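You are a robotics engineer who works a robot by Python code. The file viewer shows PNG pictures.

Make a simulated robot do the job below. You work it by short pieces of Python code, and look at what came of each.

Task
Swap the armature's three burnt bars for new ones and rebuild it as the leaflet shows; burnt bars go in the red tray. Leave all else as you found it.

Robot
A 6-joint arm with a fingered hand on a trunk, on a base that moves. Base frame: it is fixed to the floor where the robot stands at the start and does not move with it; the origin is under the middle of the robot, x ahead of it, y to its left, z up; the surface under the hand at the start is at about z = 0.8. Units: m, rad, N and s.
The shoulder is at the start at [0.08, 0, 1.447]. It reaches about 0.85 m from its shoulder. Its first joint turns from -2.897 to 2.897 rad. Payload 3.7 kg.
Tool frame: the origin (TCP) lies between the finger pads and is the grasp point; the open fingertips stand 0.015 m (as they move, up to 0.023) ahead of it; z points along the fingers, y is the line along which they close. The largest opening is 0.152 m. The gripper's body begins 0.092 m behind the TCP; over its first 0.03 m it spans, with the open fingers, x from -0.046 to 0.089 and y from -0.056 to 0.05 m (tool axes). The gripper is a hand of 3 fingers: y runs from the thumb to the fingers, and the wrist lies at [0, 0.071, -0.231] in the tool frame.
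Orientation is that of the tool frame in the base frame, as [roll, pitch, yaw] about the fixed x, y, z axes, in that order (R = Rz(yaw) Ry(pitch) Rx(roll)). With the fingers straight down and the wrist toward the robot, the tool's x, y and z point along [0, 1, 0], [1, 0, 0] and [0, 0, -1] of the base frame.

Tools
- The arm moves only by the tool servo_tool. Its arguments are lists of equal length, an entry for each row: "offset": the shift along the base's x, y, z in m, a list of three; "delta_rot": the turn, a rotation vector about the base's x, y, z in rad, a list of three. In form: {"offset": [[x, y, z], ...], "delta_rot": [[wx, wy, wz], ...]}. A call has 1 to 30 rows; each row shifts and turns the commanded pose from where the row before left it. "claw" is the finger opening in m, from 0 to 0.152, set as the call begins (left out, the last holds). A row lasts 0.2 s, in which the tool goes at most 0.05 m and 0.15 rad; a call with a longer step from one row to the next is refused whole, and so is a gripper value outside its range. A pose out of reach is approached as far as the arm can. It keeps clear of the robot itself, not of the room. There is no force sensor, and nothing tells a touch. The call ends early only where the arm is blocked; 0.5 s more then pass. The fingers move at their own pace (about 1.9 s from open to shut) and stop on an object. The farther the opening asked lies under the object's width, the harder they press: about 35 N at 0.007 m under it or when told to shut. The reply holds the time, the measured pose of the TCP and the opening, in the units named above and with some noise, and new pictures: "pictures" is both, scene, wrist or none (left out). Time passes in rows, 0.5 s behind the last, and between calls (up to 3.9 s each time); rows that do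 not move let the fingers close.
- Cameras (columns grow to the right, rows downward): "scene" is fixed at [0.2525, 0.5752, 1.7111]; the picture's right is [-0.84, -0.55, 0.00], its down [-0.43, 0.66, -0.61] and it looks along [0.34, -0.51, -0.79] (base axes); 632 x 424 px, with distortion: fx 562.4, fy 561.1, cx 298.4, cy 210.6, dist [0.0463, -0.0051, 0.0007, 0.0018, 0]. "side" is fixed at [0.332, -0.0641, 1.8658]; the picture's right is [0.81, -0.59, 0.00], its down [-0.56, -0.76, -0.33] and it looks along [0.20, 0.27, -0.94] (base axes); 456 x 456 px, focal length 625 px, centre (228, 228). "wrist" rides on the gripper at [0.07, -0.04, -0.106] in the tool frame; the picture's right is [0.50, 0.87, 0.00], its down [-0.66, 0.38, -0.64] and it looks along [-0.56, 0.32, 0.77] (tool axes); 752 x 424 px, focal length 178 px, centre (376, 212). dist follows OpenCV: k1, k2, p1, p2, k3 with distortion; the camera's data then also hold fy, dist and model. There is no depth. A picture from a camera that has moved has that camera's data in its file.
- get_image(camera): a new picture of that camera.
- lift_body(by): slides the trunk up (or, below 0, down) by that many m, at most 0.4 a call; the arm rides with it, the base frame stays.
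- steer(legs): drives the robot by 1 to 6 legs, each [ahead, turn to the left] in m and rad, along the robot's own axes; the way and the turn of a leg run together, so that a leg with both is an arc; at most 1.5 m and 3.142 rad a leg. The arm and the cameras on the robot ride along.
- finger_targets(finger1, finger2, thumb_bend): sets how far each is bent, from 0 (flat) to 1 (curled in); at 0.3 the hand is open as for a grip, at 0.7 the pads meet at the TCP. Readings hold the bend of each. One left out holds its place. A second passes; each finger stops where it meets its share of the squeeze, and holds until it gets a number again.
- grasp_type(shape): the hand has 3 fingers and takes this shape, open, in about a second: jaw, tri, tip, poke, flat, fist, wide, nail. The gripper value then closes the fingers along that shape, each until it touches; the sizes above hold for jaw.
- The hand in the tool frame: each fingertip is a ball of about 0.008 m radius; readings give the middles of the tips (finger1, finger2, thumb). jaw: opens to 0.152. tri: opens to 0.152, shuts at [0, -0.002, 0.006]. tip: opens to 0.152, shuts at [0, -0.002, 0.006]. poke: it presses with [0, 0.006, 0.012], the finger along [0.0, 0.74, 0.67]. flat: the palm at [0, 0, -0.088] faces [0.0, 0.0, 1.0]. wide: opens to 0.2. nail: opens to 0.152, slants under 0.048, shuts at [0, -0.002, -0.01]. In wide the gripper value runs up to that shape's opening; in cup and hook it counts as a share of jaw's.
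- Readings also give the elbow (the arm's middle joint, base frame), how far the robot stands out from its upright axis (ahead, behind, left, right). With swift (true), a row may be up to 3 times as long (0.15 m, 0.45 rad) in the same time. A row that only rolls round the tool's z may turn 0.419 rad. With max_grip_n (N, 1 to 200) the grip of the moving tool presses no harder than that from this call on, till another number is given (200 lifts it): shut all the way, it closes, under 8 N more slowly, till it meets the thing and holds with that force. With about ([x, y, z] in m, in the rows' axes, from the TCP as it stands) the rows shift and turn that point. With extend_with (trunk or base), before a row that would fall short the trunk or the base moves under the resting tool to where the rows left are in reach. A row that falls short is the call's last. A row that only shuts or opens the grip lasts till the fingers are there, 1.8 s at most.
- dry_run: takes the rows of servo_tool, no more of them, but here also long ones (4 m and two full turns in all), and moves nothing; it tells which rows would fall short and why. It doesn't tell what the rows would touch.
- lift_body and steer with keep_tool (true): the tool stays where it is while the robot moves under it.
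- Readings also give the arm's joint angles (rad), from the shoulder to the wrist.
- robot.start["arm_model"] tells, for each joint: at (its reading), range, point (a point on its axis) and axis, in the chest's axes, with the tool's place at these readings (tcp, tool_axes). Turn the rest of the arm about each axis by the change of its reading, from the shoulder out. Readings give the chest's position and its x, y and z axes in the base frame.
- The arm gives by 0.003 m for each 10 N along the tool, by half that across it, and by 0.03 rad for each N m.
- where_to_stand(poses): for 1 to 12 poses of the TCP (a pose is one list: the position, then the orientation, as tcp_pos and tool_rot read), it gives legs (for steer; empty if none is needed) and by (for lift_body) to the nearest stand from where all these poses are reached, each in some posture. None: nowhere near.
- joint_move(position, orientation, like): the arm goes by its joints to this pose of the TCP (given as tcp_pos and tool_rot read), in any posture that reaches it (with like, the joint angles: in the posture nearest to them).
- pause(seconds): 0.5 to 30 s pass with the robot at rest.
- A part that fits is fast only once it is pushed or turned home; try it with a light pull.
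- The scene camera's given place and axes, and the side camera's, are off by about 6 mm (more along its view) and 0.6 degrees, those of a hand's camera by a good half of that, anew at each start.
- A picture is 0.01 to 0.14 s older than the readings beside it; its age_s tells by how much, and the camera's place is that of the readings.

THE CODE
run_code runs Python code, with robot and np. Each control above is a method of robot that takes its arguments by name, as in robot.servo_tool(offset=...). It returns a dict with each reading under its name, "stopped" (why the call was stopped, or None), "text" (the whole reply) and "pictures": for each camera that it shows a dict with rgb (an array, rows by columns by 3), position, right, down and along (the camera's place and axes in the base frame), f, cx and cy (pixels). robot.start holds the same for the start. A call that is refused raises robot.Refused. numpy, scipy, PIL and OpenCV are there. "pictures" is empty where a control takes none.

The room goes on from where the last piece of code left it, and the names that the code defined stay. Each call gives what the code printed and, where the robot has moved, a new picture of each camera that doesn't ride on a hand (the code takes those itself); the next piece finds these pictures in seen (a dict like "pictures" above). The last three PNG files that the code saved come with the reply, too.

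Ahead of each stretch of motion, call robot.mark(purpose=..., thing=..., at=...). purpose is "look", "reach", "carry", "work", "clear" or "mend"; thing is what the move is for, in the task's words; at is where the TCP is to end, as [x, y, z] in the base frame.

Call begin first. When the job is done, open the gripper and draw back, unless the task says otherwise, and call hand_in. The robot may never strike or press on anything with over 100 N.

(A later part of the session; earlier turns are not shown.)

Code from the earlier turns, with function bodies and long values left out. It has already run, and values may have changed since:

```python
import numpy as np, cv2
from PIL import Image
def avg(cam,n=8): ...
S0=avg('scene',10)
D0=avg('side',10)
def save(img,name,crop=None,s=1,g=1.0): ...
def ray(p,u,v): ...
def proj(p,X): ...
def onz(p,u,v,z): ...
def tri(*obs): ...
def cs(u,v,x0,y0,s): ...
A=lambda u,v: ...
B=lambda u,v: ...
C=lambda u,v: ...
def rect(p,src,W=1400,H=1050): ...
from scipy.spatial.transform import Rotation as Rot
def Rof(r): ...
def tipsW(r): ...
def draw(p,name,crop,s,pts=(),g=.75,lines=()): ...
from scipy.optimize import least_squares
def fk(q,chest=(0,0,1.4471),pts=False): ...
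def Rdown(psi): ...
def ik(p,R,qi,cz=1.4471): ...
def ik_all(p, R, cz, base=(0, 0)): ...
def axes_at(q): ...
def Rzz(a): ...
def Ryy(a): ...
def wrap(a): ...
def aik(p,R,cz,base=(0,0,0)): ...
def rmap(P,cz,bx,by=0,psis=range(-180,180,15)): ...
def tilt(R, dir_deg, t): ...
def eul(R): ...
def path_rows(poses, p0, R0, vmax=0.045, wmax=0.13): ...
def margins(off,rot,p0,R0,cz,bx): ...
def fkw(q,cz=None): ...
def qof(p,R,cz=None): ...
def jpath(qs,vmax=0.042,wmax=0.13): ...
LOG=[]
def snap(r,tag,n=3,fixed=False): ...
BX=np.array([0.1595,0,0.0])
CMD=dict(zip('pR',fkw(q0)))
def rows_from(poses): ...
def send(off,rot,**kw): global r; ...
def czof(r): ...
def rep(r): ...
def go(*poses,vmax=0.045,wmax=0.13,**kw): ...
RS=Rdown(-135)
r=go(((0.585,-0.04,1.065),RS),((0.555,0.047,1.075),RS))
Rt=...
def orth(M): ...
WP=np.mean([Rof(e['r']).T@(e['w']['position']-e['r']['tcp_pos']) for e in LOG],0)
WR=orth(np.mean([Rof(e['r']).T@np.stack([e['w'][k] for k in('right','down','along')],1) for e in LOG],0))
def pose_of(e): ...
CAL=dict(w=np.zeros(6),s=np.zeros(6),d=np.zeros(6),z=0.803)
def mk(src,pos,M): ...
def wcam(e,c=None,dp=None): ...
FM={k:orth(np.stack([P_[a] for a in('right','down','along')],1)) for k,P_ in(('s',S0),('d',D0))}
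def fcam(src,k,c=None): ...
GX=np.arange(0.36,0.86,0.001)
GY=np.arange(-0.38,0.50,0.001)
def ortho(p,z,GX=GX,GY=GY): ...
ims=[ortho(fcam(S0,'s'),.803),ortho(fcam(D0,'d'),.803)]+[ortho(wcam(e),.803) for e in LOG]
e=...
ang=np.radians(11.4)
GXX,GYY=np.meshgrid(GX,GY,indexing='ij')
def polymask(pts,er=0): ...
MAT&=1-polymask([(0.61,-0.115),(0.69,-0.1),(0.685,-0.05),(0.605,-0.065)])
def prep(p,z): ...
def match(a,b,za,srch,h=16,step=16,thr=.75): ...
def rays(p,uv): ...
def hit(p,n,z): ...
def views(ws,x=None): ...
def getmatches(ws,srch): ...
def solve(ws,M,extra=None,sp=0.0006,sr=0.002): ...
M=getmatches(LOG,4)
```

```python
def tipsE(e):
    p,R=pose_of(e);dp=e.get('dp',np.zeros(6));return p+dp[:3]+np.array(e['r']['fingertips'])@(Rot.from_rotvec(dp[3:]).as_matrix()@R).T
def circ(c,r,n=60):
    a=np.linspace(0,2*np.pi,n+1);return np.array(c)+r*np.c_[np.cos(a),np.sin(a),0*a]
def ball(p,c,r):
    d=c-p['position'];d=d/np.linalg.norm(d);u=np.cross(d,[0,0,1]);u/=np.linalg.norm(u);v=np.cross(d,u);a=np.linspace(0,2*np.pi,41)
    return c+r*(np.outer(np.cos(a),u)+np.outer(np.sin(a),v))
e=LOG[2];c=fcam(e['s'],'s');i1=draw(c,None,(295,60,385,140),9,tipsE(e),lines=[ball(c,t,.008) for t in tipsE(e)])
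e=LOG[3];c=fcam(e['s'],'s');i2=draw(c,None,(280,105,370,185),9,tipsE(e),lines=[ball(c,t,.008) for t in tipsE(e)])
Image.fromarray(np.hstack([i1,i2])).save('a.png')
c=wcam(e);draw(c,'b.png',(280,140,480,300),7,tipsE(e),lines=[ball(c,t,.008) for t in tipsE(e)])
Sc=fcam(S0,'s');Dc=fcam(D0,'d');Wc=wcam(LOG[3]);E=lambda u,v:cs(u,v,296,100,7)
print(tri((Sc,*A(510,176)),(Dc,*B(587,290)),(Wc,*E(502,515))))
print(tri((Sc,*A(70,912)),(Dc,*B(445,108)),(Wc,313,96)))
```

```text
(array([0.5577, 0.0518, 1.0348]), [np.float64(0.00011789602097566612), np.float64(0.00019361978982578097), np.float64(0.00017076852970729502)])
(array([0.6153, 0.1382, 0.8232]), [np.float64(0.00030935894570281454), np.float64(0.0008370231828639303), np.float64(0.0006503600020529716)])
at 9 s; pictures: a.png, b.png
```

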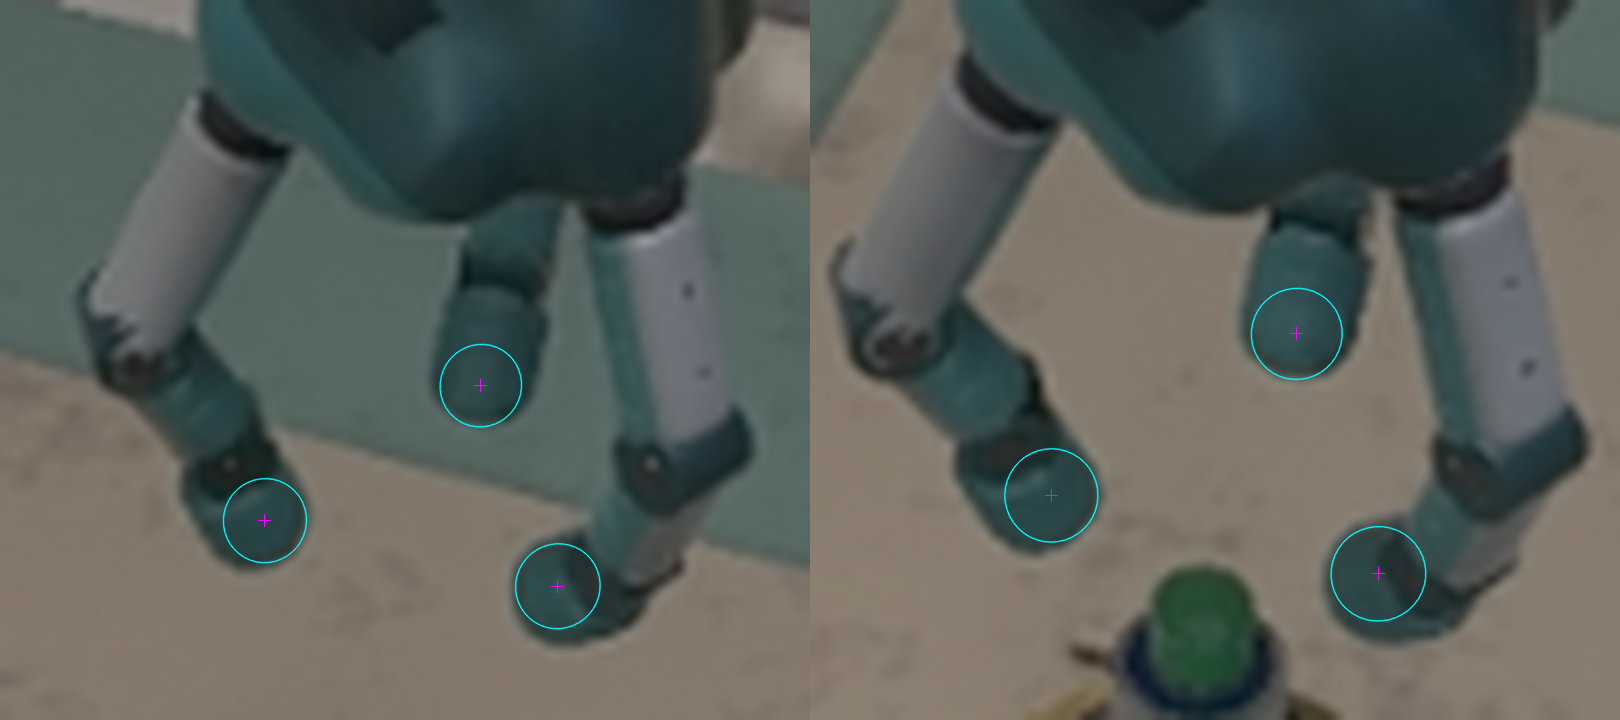

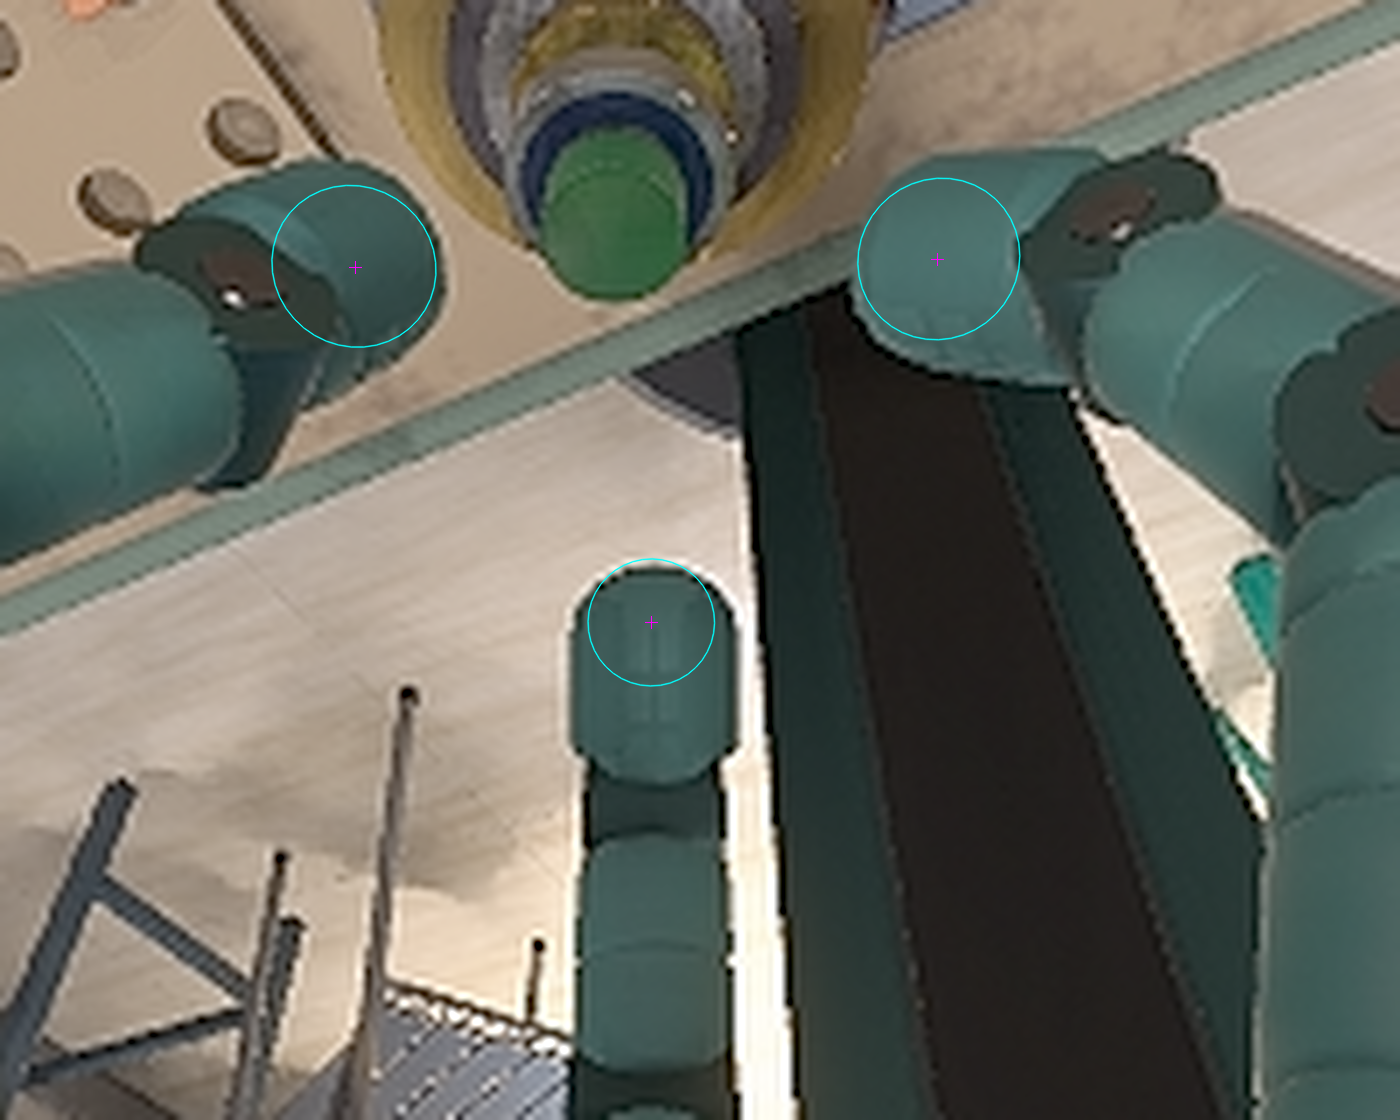

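```python
AXY=np.array([0.5577,0.0518])
def zr(p,uv,r):
    # height of the near point at radius r seen at uv
    o,d=ray(p,*uv);a=d[:2]@d[:2];b=2*d[:2]@(o[:2]-AXY);c=(o[:2]-AXY)@(o[:2]-AXY)-r*r
    t=(-b-np.sqrt(b*b-4*a*c))/(2*a);return o+t*d
def rad(p,uv):
    o,d=ray(p,*uv);n=np.array([-d[1],d[0]]);return abs(n@(AXY-o[:2]))/np.linalg.norm(n)
for n,l,rr,ys in [('cap',(463,180),(558,180),[(510,213),(508,252)]),('bearing',(428,232),(583,232),[(506,290),(506,318)]),('spacer',(452,318),(558,318),[(505,340)]),('collar',(423,325),(583,325),[(504,368),(504,395)]),('washer',(388,340),(612,340),[(502,422),(502,430)]),('dark',(365,360),(638,360),[(501,460),(501,482)]),('yellow',(302,385),(700,385),[(500,540),(500,558)]),('bars',(322,490),(680,490),[(498,620)]),('brown',(308,500),(690,500),[(497,632),(497,655)])]:
    a,b=rad(Sc,A(*l)),rad(Sc,A(*rr));print(n,round(a,4),round(b,4),[round(zr(Sc,A(*y),(a+b)/2)[2],4) for y in ys])
draw(wcam(LOG[2]),'a.png',(250,130,360,265),9)
```

```text
cap 0.0093 0.0097 [np.float64(1.0342), np.float64(1.0224)]
bearing 0.0159 0.0154 [np.float64(1.0178), np.float64(1.0091)]
spacer 0.0104 0.0116 [np.float64(0.9964)]
collar 0.0163 0.0169 [np.float64(0.9942), np.float64(0.9853)]
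washer 0.0236 0.0231 [np.float64(0.9848), np.float64(0.9822)]
dark 0.0283 0.0289 [np.float64(0.9788), np.float64(0.9714)]
yellow 0.0416 0.0423 [np.float64(0.9691), np.float64(0.9629)]
bars 0.0372 0.0404 [np.float64(0.9368)]
brown 0.0403 0.0428 [np.float64(0.9362), np.float64(0.9278)]
at 9 s; pictures: a.png
```

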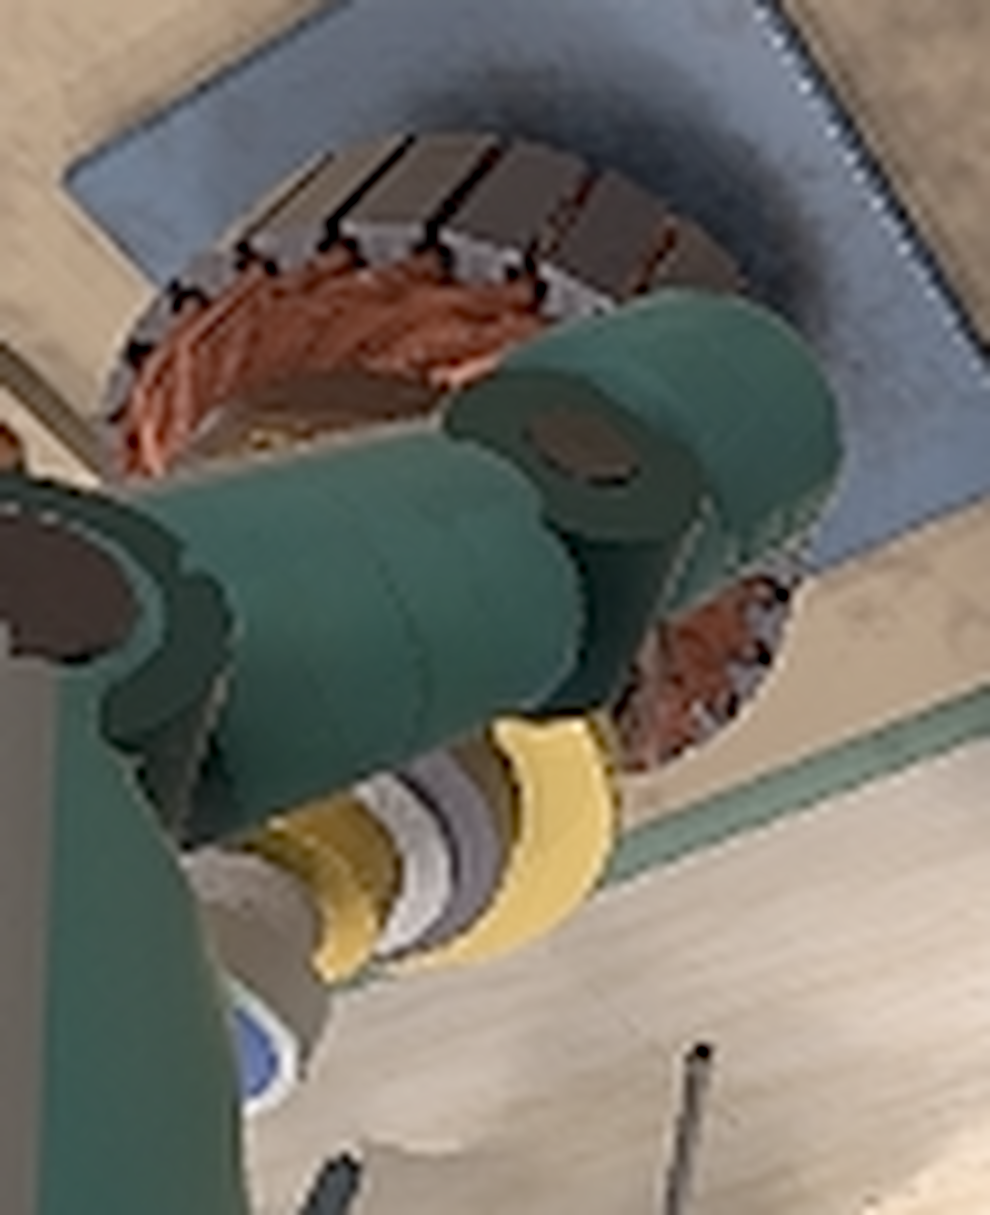

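```python
def at(xy,z): return np.array([xy[0],xy[1],z])
def cur(): 
    return fkw(np.array(r['joint angles']),czof(r))
def look(tag,n=3,crop=(296,120,456,280),s=6,lines=(),scr=None,name='a.png',tips=True):
    e=snap(r,tag,n,fixed=True);c=wcam(e);T=tipsE(e)
    i1=draw(c,None,crop,s,T if tips else [],lines=lines)
    sc=fcam(e['s'],'s')
    if scr is None:
        u,v=proj(sc,pose_of(e)[0]).astype(int);u=int(np.clip(u,40,592));v=int(np.clip(v,35,360));scr=(u-40,v-35,u+40,v+60)
    i2=draw(sc,None,scr,i1.shape[0]/(scr[3]-scr[1]),T if tips else [],lines=lines)
    h=min(len(i1),len(i2));Image.fromarray(np.hstack([i1[:h],i2[:h]])).save(name);return e
r=go((at(AXY,1.058),RS),(at(AXY,1.0355),RS,0.012),claw=0.036)
e=look('cap_pre',lines=[circ(at(AXY,1.0345),.0095)])
```

```text
t 9.7 cmd [0.5577 0.0518 1.0355] read [0.5569 0.0529 1.0345] fk [0.5557 0.0527 1.0337] dR [ 0.0001 -0.0024  0.0031] open 0.0349 bend [0.61, 0.61, 0.61] cz 1.477
at 10 s; pictures: scene, side, a.png
```

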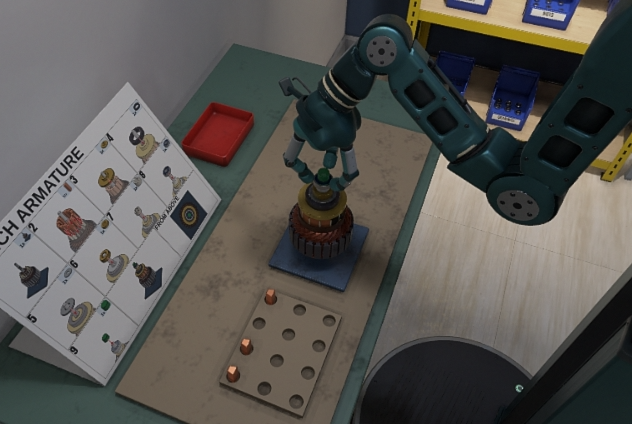

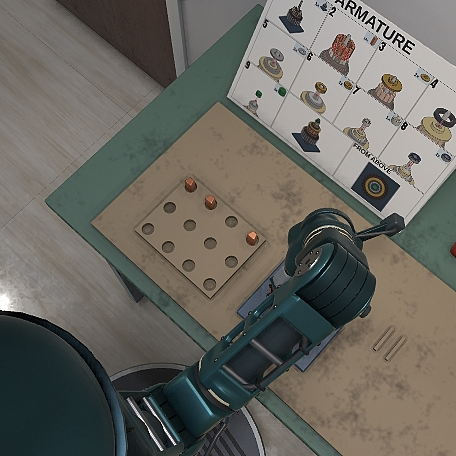

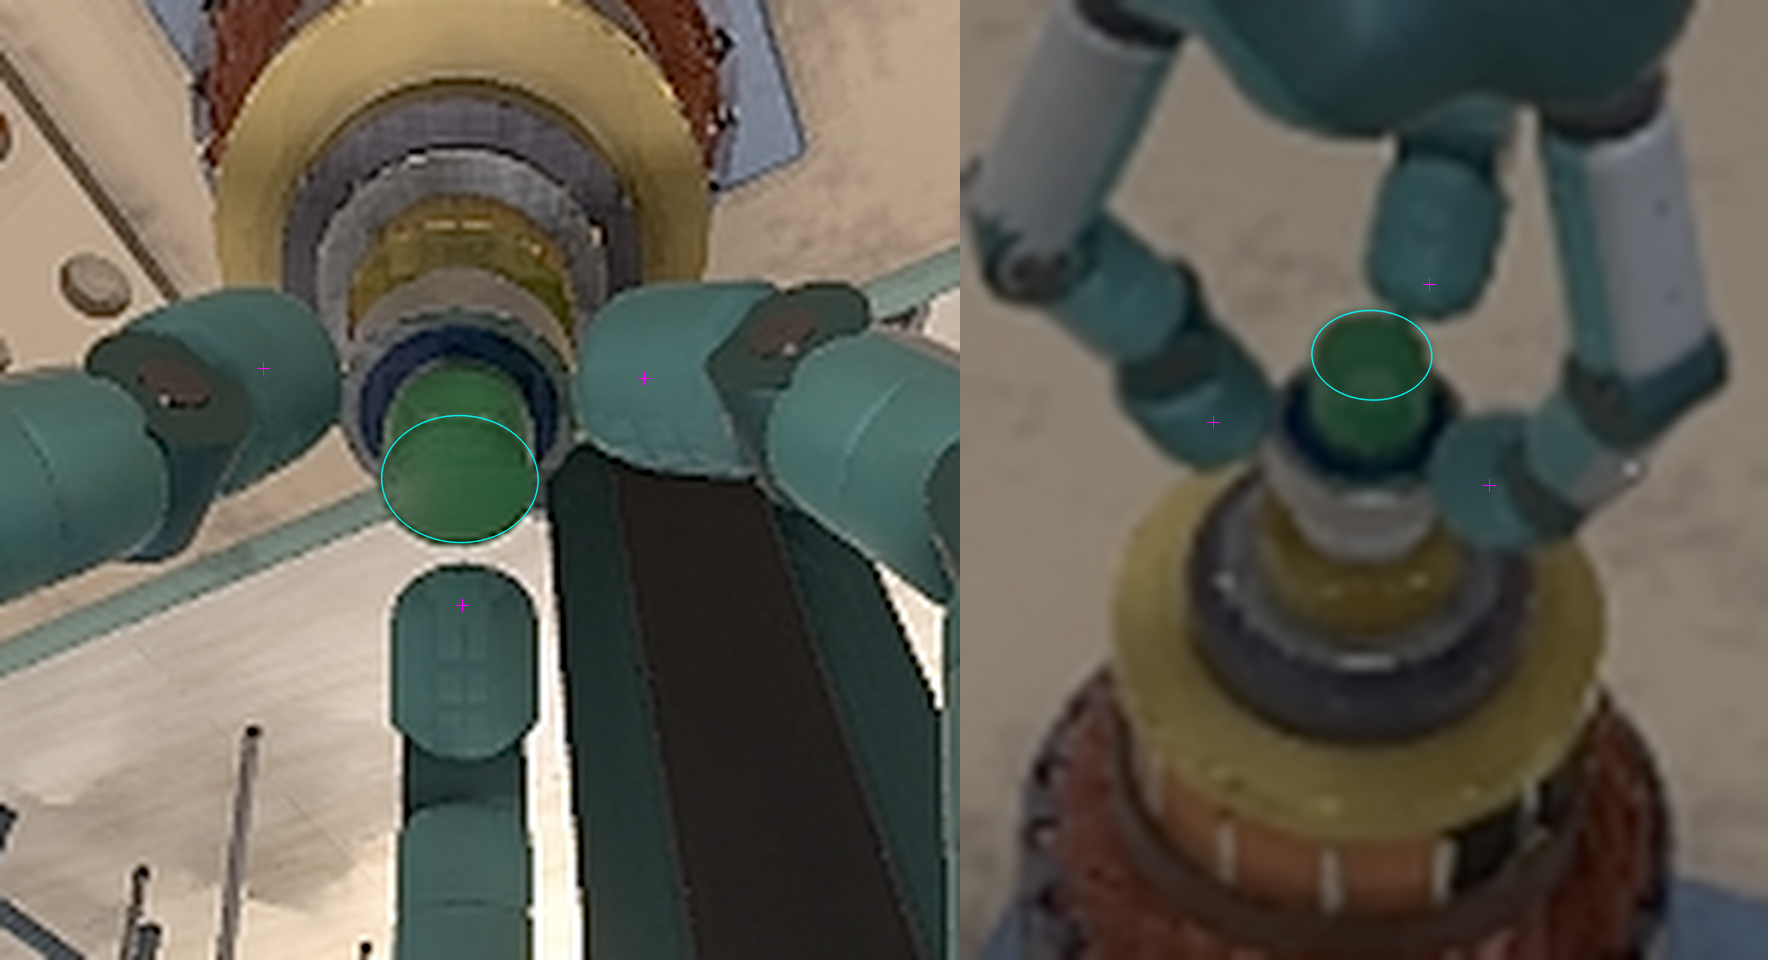

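```python
def sync():
    CMD['p'],CMD['R']=cur()
def grip(c,n=2,**kw): return send([[0,0,0]]*n,[[0,0,0]]*n,claw=c,**kw)
sync();r=go((at(AXY,1.0355),RS))
r=grip(0.0,2,max_grip_n=20);print(r['fingertips'])
e=look('cap_grip',name='a.png')
robot.mark(purpose='work',thing='green cap',at=[0.5577,0.0518,1.045])
r=go((CMD['p']+[0,0,0.008],None,0.002));print(r['fingertips'])
e=look('cap_pull',name='b.png',lines=[circ(at(AXY,0.9691),.042)])
```

```text
t 10.4 cmd [0.5577 0.0518 1.0355] read [0.5607 0.0512 1.0367] fk [0.558  0.0514 1.0352] dR [-0.0038  0.0062 -0.0052] open 0.0351 bend [0.6, 0.61, 0.61] cz 1.477
t 11.9 cmd [0.5577 0.0518 1.0355] read [0.5601 0.0503 1.0367] fk [0.559  0.051  1.0351] dR [-0.0036  0.0023 -0.0033] open 0.0146 bend [0.68, 0.66, 0.66] cz 1.477
[[0.011, 0.0065, 0.0065], [-0.0137, 0.0082, 0.0065], [0.0005, -0.0145, 0.0055]]
t 13.0 cmd [0.5577 0.0518 1.0435] read [0.5611 0.0518 1.0454] fk [0.56   0.0511 1.0446] dR [-0.0028 -0.0004 -0.0041] open 0.0151 bend [0.69, 0.66, 0.66] cz 1.477
[[0.0092, 0.0057, 0.0052], [-0.0152, 0.0079, 0.0057], [0.0002, -0.014, 0.0045]]
at 13 s; pictures: scene, side, a.png, b.png
```

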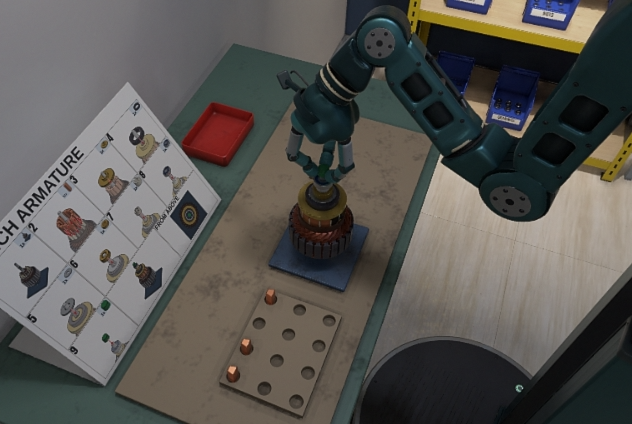

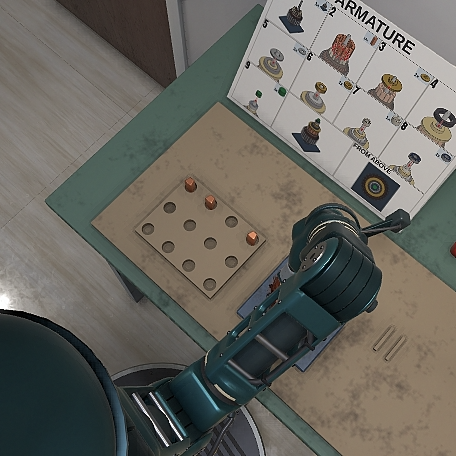

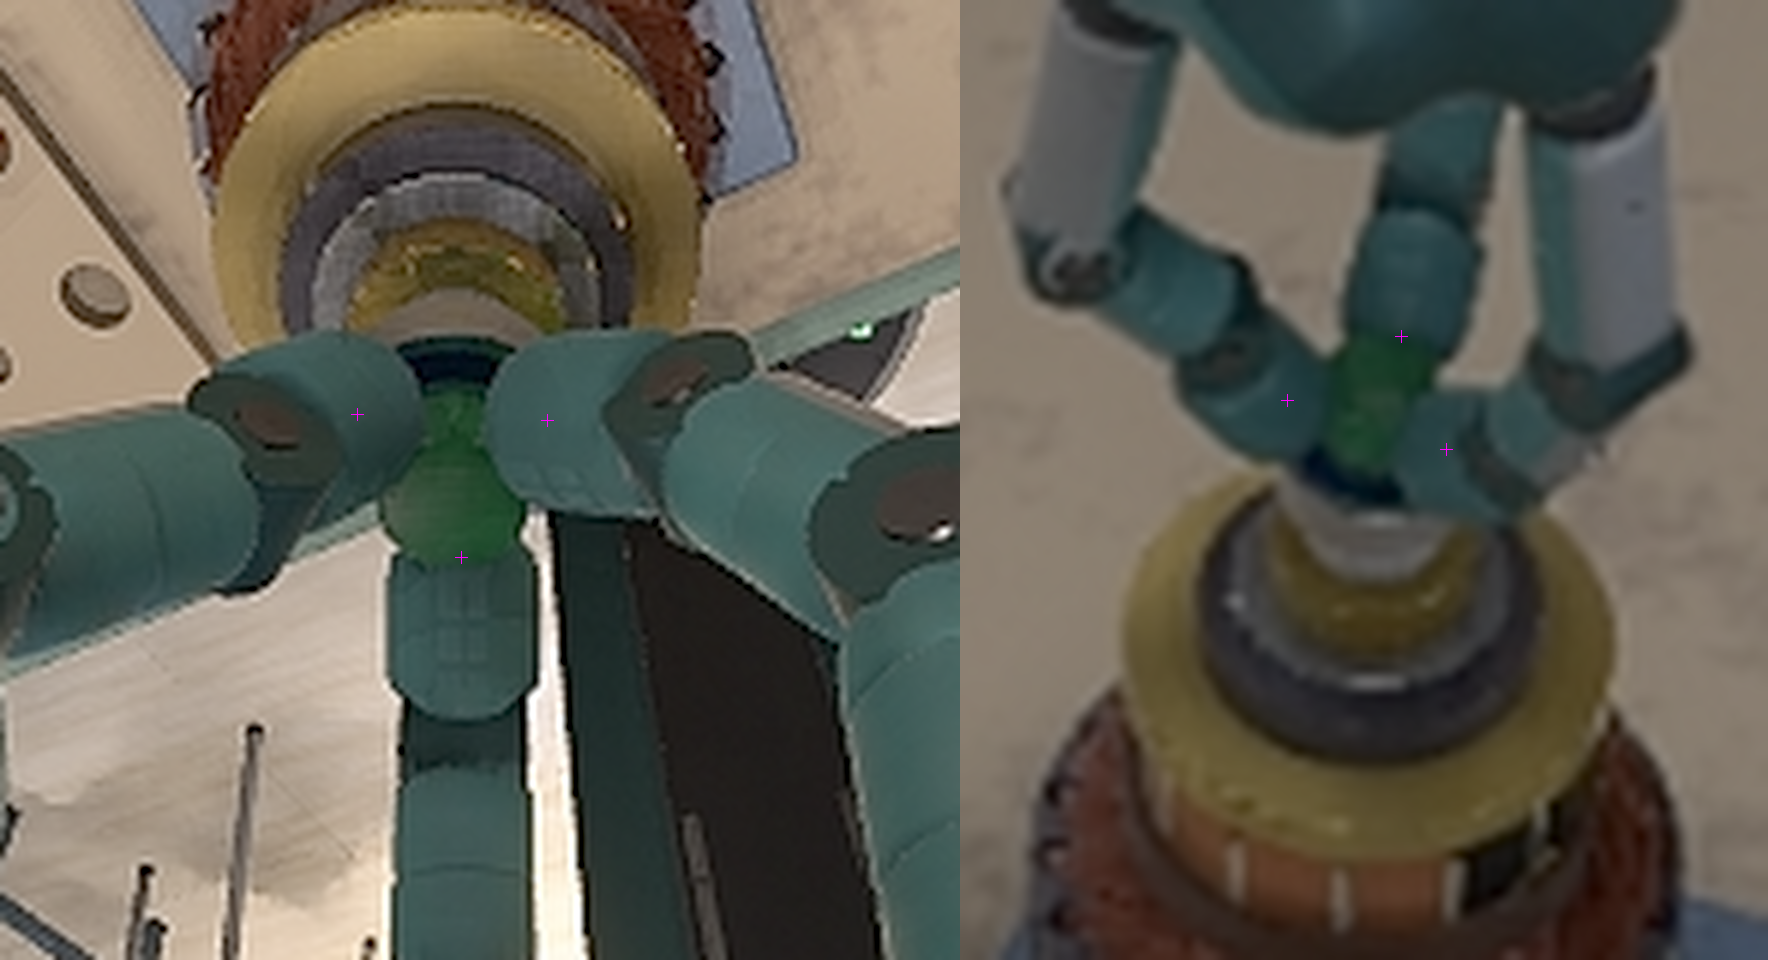

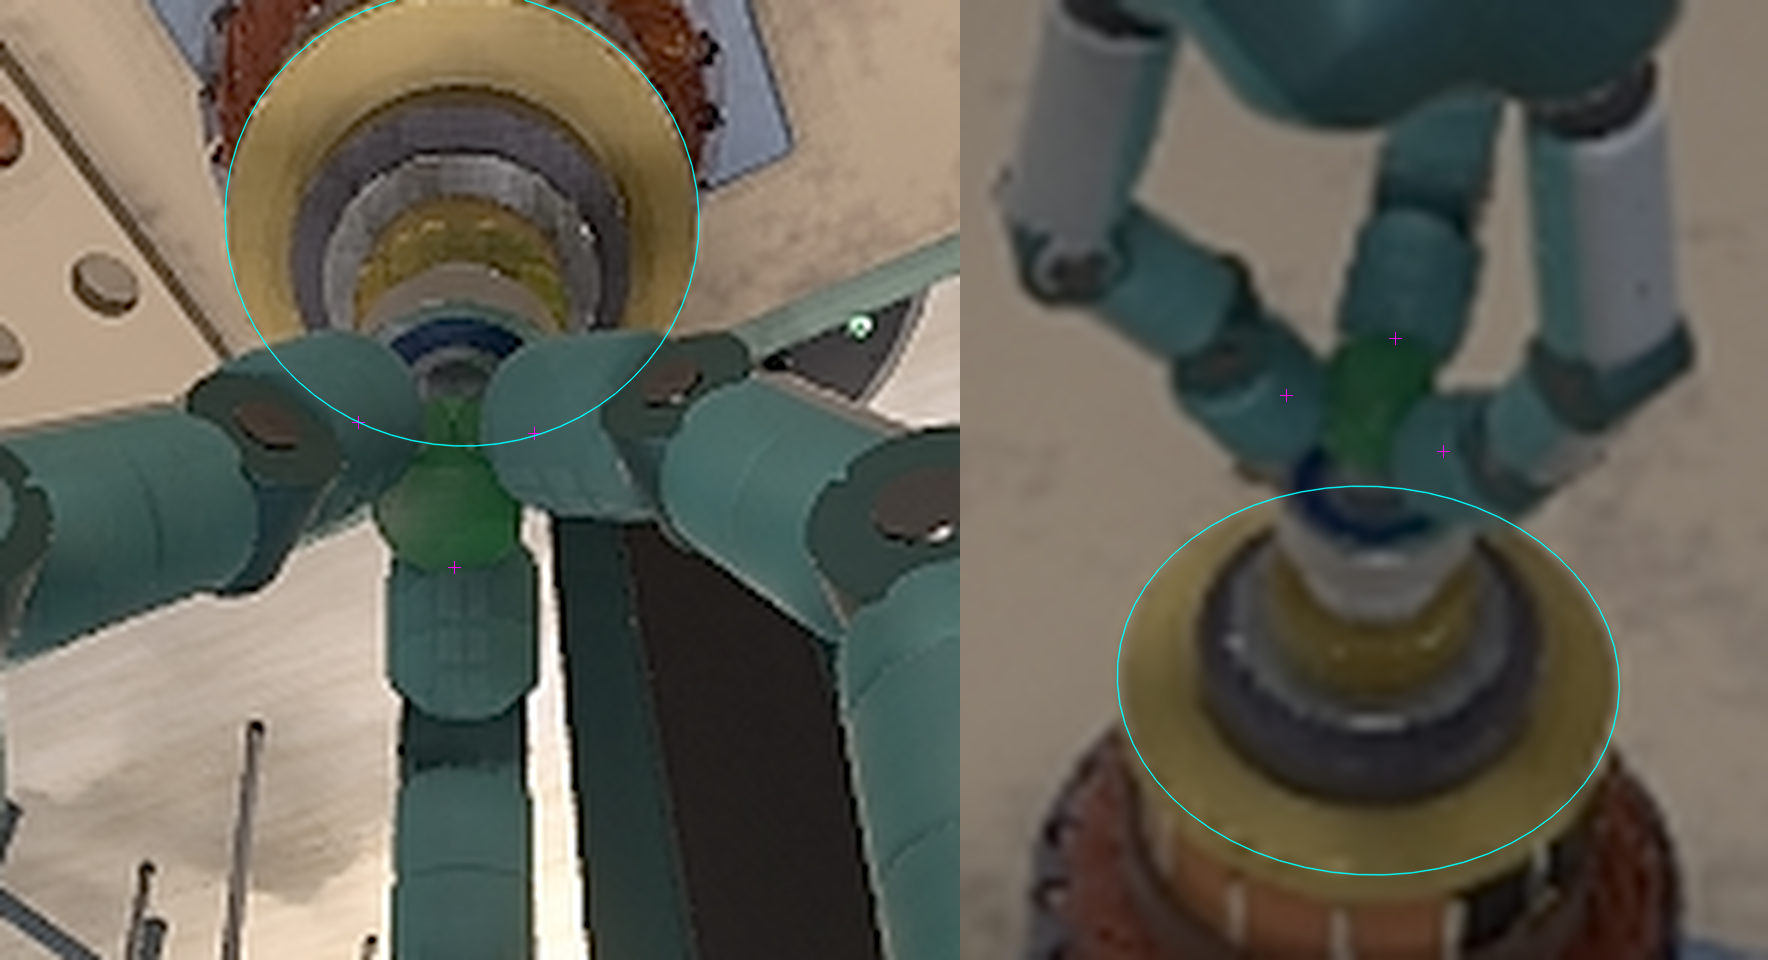

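```python
# bookkeeping: commanded pose as the plain sum of all rows
CMD['p']=CMD['p']+np.array([0.002,-0.0009,0.0018]);CMD['R']=Rot.from_rotvec([-0.0001,0.0024,-0.0031]).as_matrix()@CMD['R']
print(CMD)
xs=np.arange(0.48,0.76,0.03)
print('      ',xs)
for y in np.arange(-0.06,-0.28,-0.03):
    print(round(y,2),[ (lambda o: round(float(o[0][0]),2) if o else None)(aik((x,y,0.825),RS,1.477,BX)) for x in xs])
# rails
e=LOG[3];c=wcam(e)
i1=draw(c,None,(415,0,475,60),12);c1=wcam(LOG[1]);i2=draw(c1,None,(352,32,424,104),10);Image.fromarray(np.hstack([i1,i2])).save('a.png')
```

```text
{'p': array([0.5597, 0.0509, 1.0453]), 'R': array([[ 0.7049, -0.7093, -0.0024],
       [-0.7093, -0.7049, -0.0001],
       [-0.0016,  0.0018, -1.    ]])}
       [0.48 0.51 0.54 0.57 0.6  0.63 0.66 0.69 0.72 0.75]
-0.06 [0.74, 0.77, 0.8, 0.84, 0.88, 0.86, 0.69, 0.46, None, None]
-0.09 [0.66, 0.71, 0.75, 0.79, 0.84, 0.8, 0.62, 0.35, None, None]
-0.12 [0.6, 0.65, 0.7, 0.75, 0.8, 0.73, 0.53, 0.14, None, None]
-0.15 [0.55, 0.61, 0.66, 0.71, 0.77, 0.63, 0.39, None, None, None]
-0.18 [0.52, 0.57, 0.63, 0.69, 0.69, 0.5, 0.1, None, None, None]
-0.21 [0.49, 0.55, 0.61, 0.68, 0.55, 0.29, None, None, None, None]
-0.24 [0.48, 0.55, 0.61, 0.57, 0.34, None, None, None, None, None]
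-0.27 [0.49, 0.56, 0.54, 0.33, None, None, None, None, None, None]
at 13 s; pictures: a.png
```

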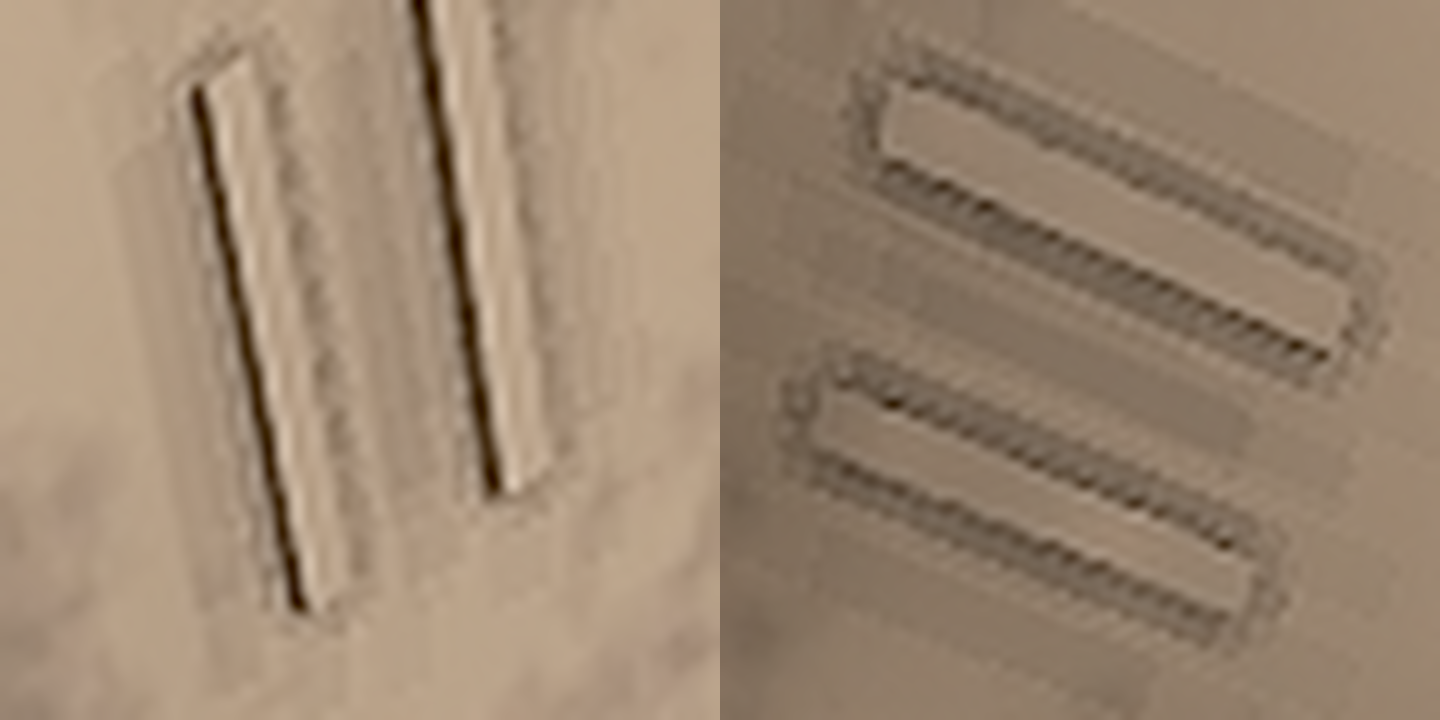

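```python
from scipy.spatial.transform import Slerp
def curve(pts,R1=None,vmax=0.045,wmax=0.13,acc=0.016,v0=0.0,v1=0.0,rad=0.05,rspan=(0,1)):
    # polyline from CMD through pts with rounded corners, eased; returns poses
    P=[CMD['p']]+[np.array(p,float) for p in pts];C=[P[0]]
    for a,b,c in zip(P[:-2],P[1:-1],P[2:]):
        la,lc=np.linalg.norm(a-b),np.linalg.norm(c-b);u=b+(a-b)/la*min(rad,la*.5);w=b+(c-b)/lc*min(rad,lc*.5)
        C+=[(1-t)**2*u+2*t*(1-t)*b+t*t*w for t in np.linspace(0,1,15)]
    C=np.array(C+[P[-1]]);s=np.r_[0,np.cumsum(np.linalg.norm(np.diff(C,axis=0),axis=1)+1e-9)];L=s[-1]
    R1=CMD['R'] if R1 is None else R1;w=Rot.from_matrix(R1@CMD['R'].T).as_rotvec()
    ss=np.linspace(0,L,400);v=np.minimum(vmax,np.sqrt(np.minimum(v0**2+2*acc*(ss+1e-4),v1**2+2*acc*(L-ss+1e-4))))
    fr=np.clip((ss/L-rspan[0])/(rspan[1]-rspan[0]),0,1)
    dt=np.maximum(np.diff(ss)/(.5*(v[1:]+v[:-1])),np.diff(fr)*np.linalg.norm(w)/wmax);T=np.r_[0,np.cumsum(dt)];n=int(np.ceil(T[-1]))
    out=[]
    for t in np.linspace(0,T[-1],n+1)[1:]:
        q=np.interp(t,T,ss);out.append((np.array([np.interp(q,s,C[:,k]) for k in range(3)]),Rot.from_rotvec(w*np.interp(t,T,fr)).as_matrix()@CMD['R']))
    return out
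def plan(*segs):
    # segs: dicts for curve(); chained
    keep=dict(CMD);P=[]
    for s in segs:
        P+=curve(**s);CMD['p'],CMD['R']=P[-1]
    CMD.update(keep);return P
def marg(P,cz=None):
    return [(lambda o: round(float(o[0][0]),2) if o else -9)(aik(p,R,cz or czof(r),BX)) for p,R in P]
def run(P,check=True,**kw):
    if check:
        m=marg(P)
        assert min(m)>0.02,m
    return send(*rows_from(P),**kw)
ZM=0.8135
SPOT=dict(cap=(0.54,-0.28),bearing=(0.595,-0.247),spacer=(0.555,-0.22),collar=(0.505,-0.185),dark=(0.615,-0.175),yellow=(0.535,-0.10))
robot.mark(purpose='carry',thing='green cap',at=[0.54,-0.28,0.829])
s=SPOT['cap']
P=plan(dict(pts=[at(CMD['p'],1.062)],vmax=.008,v1=.008),dict(pts=[at(CMD['p'],1.07),(0.55,-0.07,1.05),at(s,0.90),at(s,0.838)],R1=RS,v0=.008))
print(marg(P));r=run(P);print(r['fingertips'])
e=look('cap_low',name='a.png',lines=[circ(at(cur()[0],ZM),.0095)])
draw(fcam(e['s'],'s'),'b.png',(290,155,355,240),12,lines=[])
```

```text
[0.28, 0.26, 0.24, 0.21, 0.18, 0.15, 0.13, 0.14, 0.16, 0.19, 0.23, 0.28, 0.36, 0.47, 0.55, 0.59]
t 16.6 cmd [ 0.54  -0.28   0.838] read [ 0.5412 -0.2796  0.8385] fk [ 0.5387 -0.2798  0.8367] dR [-0.0027  0.0021 -0.0041] open 0.0151 bend [0.69, 0.66, 0.66] cz 1.477
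[[0.0092, 0.0057, 0.0052], [-0.0137, 0.0081, 0.0059], [0.0002, -0.014, 0.0045]]
at 17 s; pictures: scene, side, a.png, b.png
```

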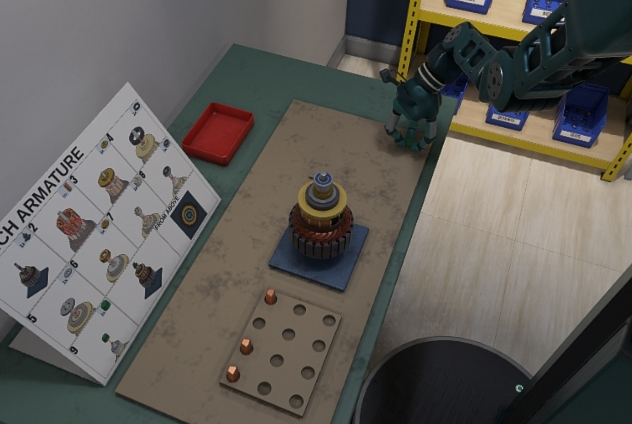

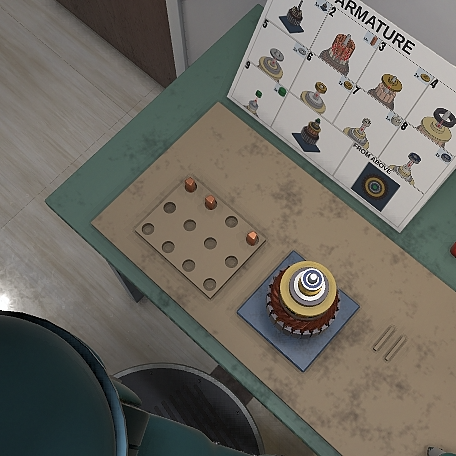

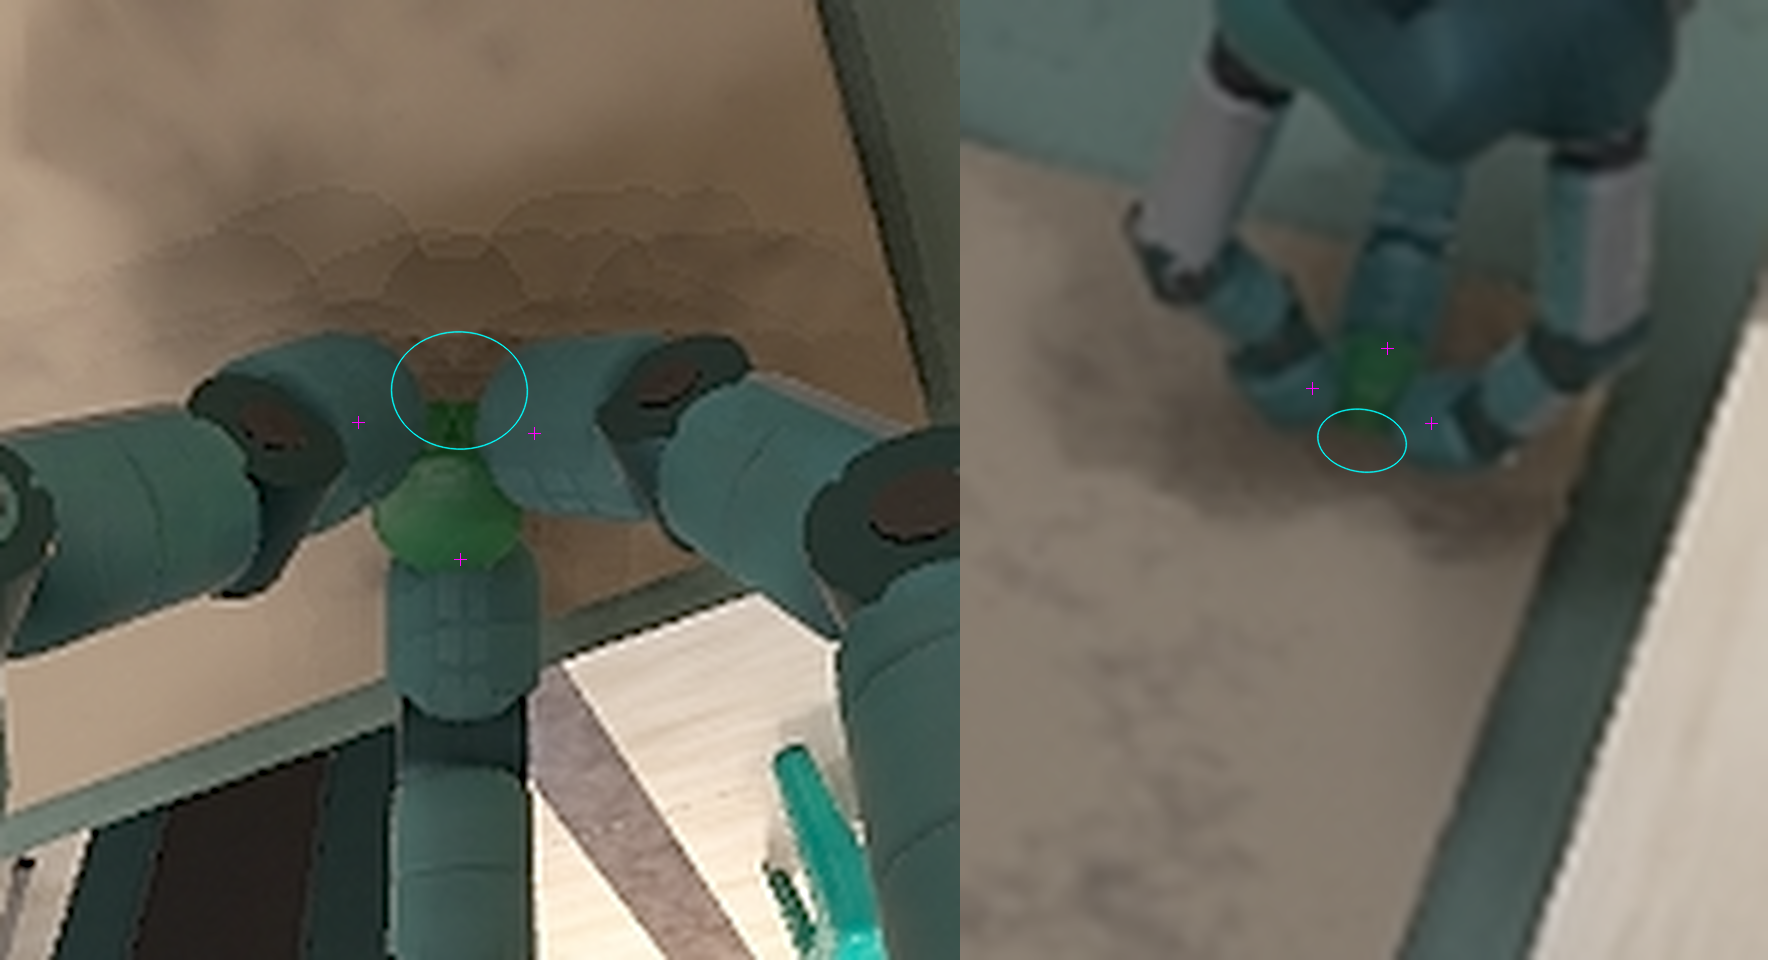

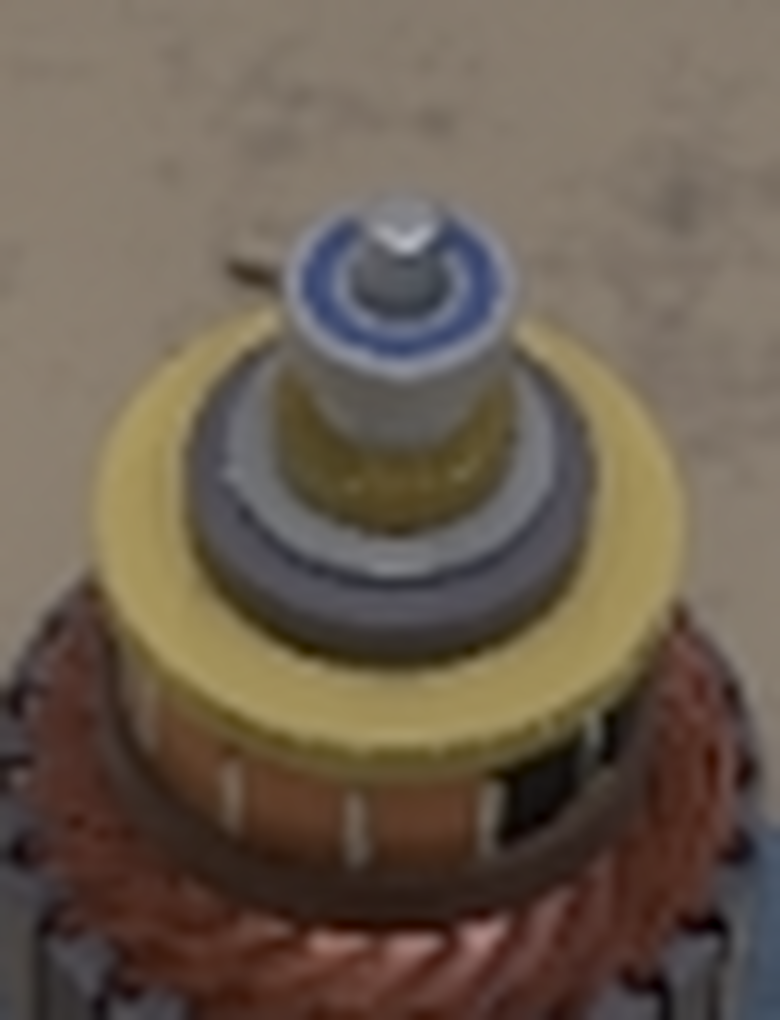

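```python
r=go((CMD['p']+[0,0,-0.0095],None,0.004));print(r['fingertips'])
e=look('cap_down',name='a.png',lines=[circ(at(cur()[0],ZM),.0095)])
```

```text
t 17.7 cmd [ 0.54   -0.28    0.8285] read [ 0.5412 -0.279   0.8286] fk [ 0.54   -0.2803  0.8282] dR [-0.0049  0.0007 -0.0049] open 0.0151 bend [0.69, 0.66, 0.66] cz 1.477
[[0.0092, 0.0057, 0.0052], [-0.014, 0.0081, 0.0053], [0.0002, -0.014, 0.0045]]
at 18 s; pictures: scene, side, a.png
```

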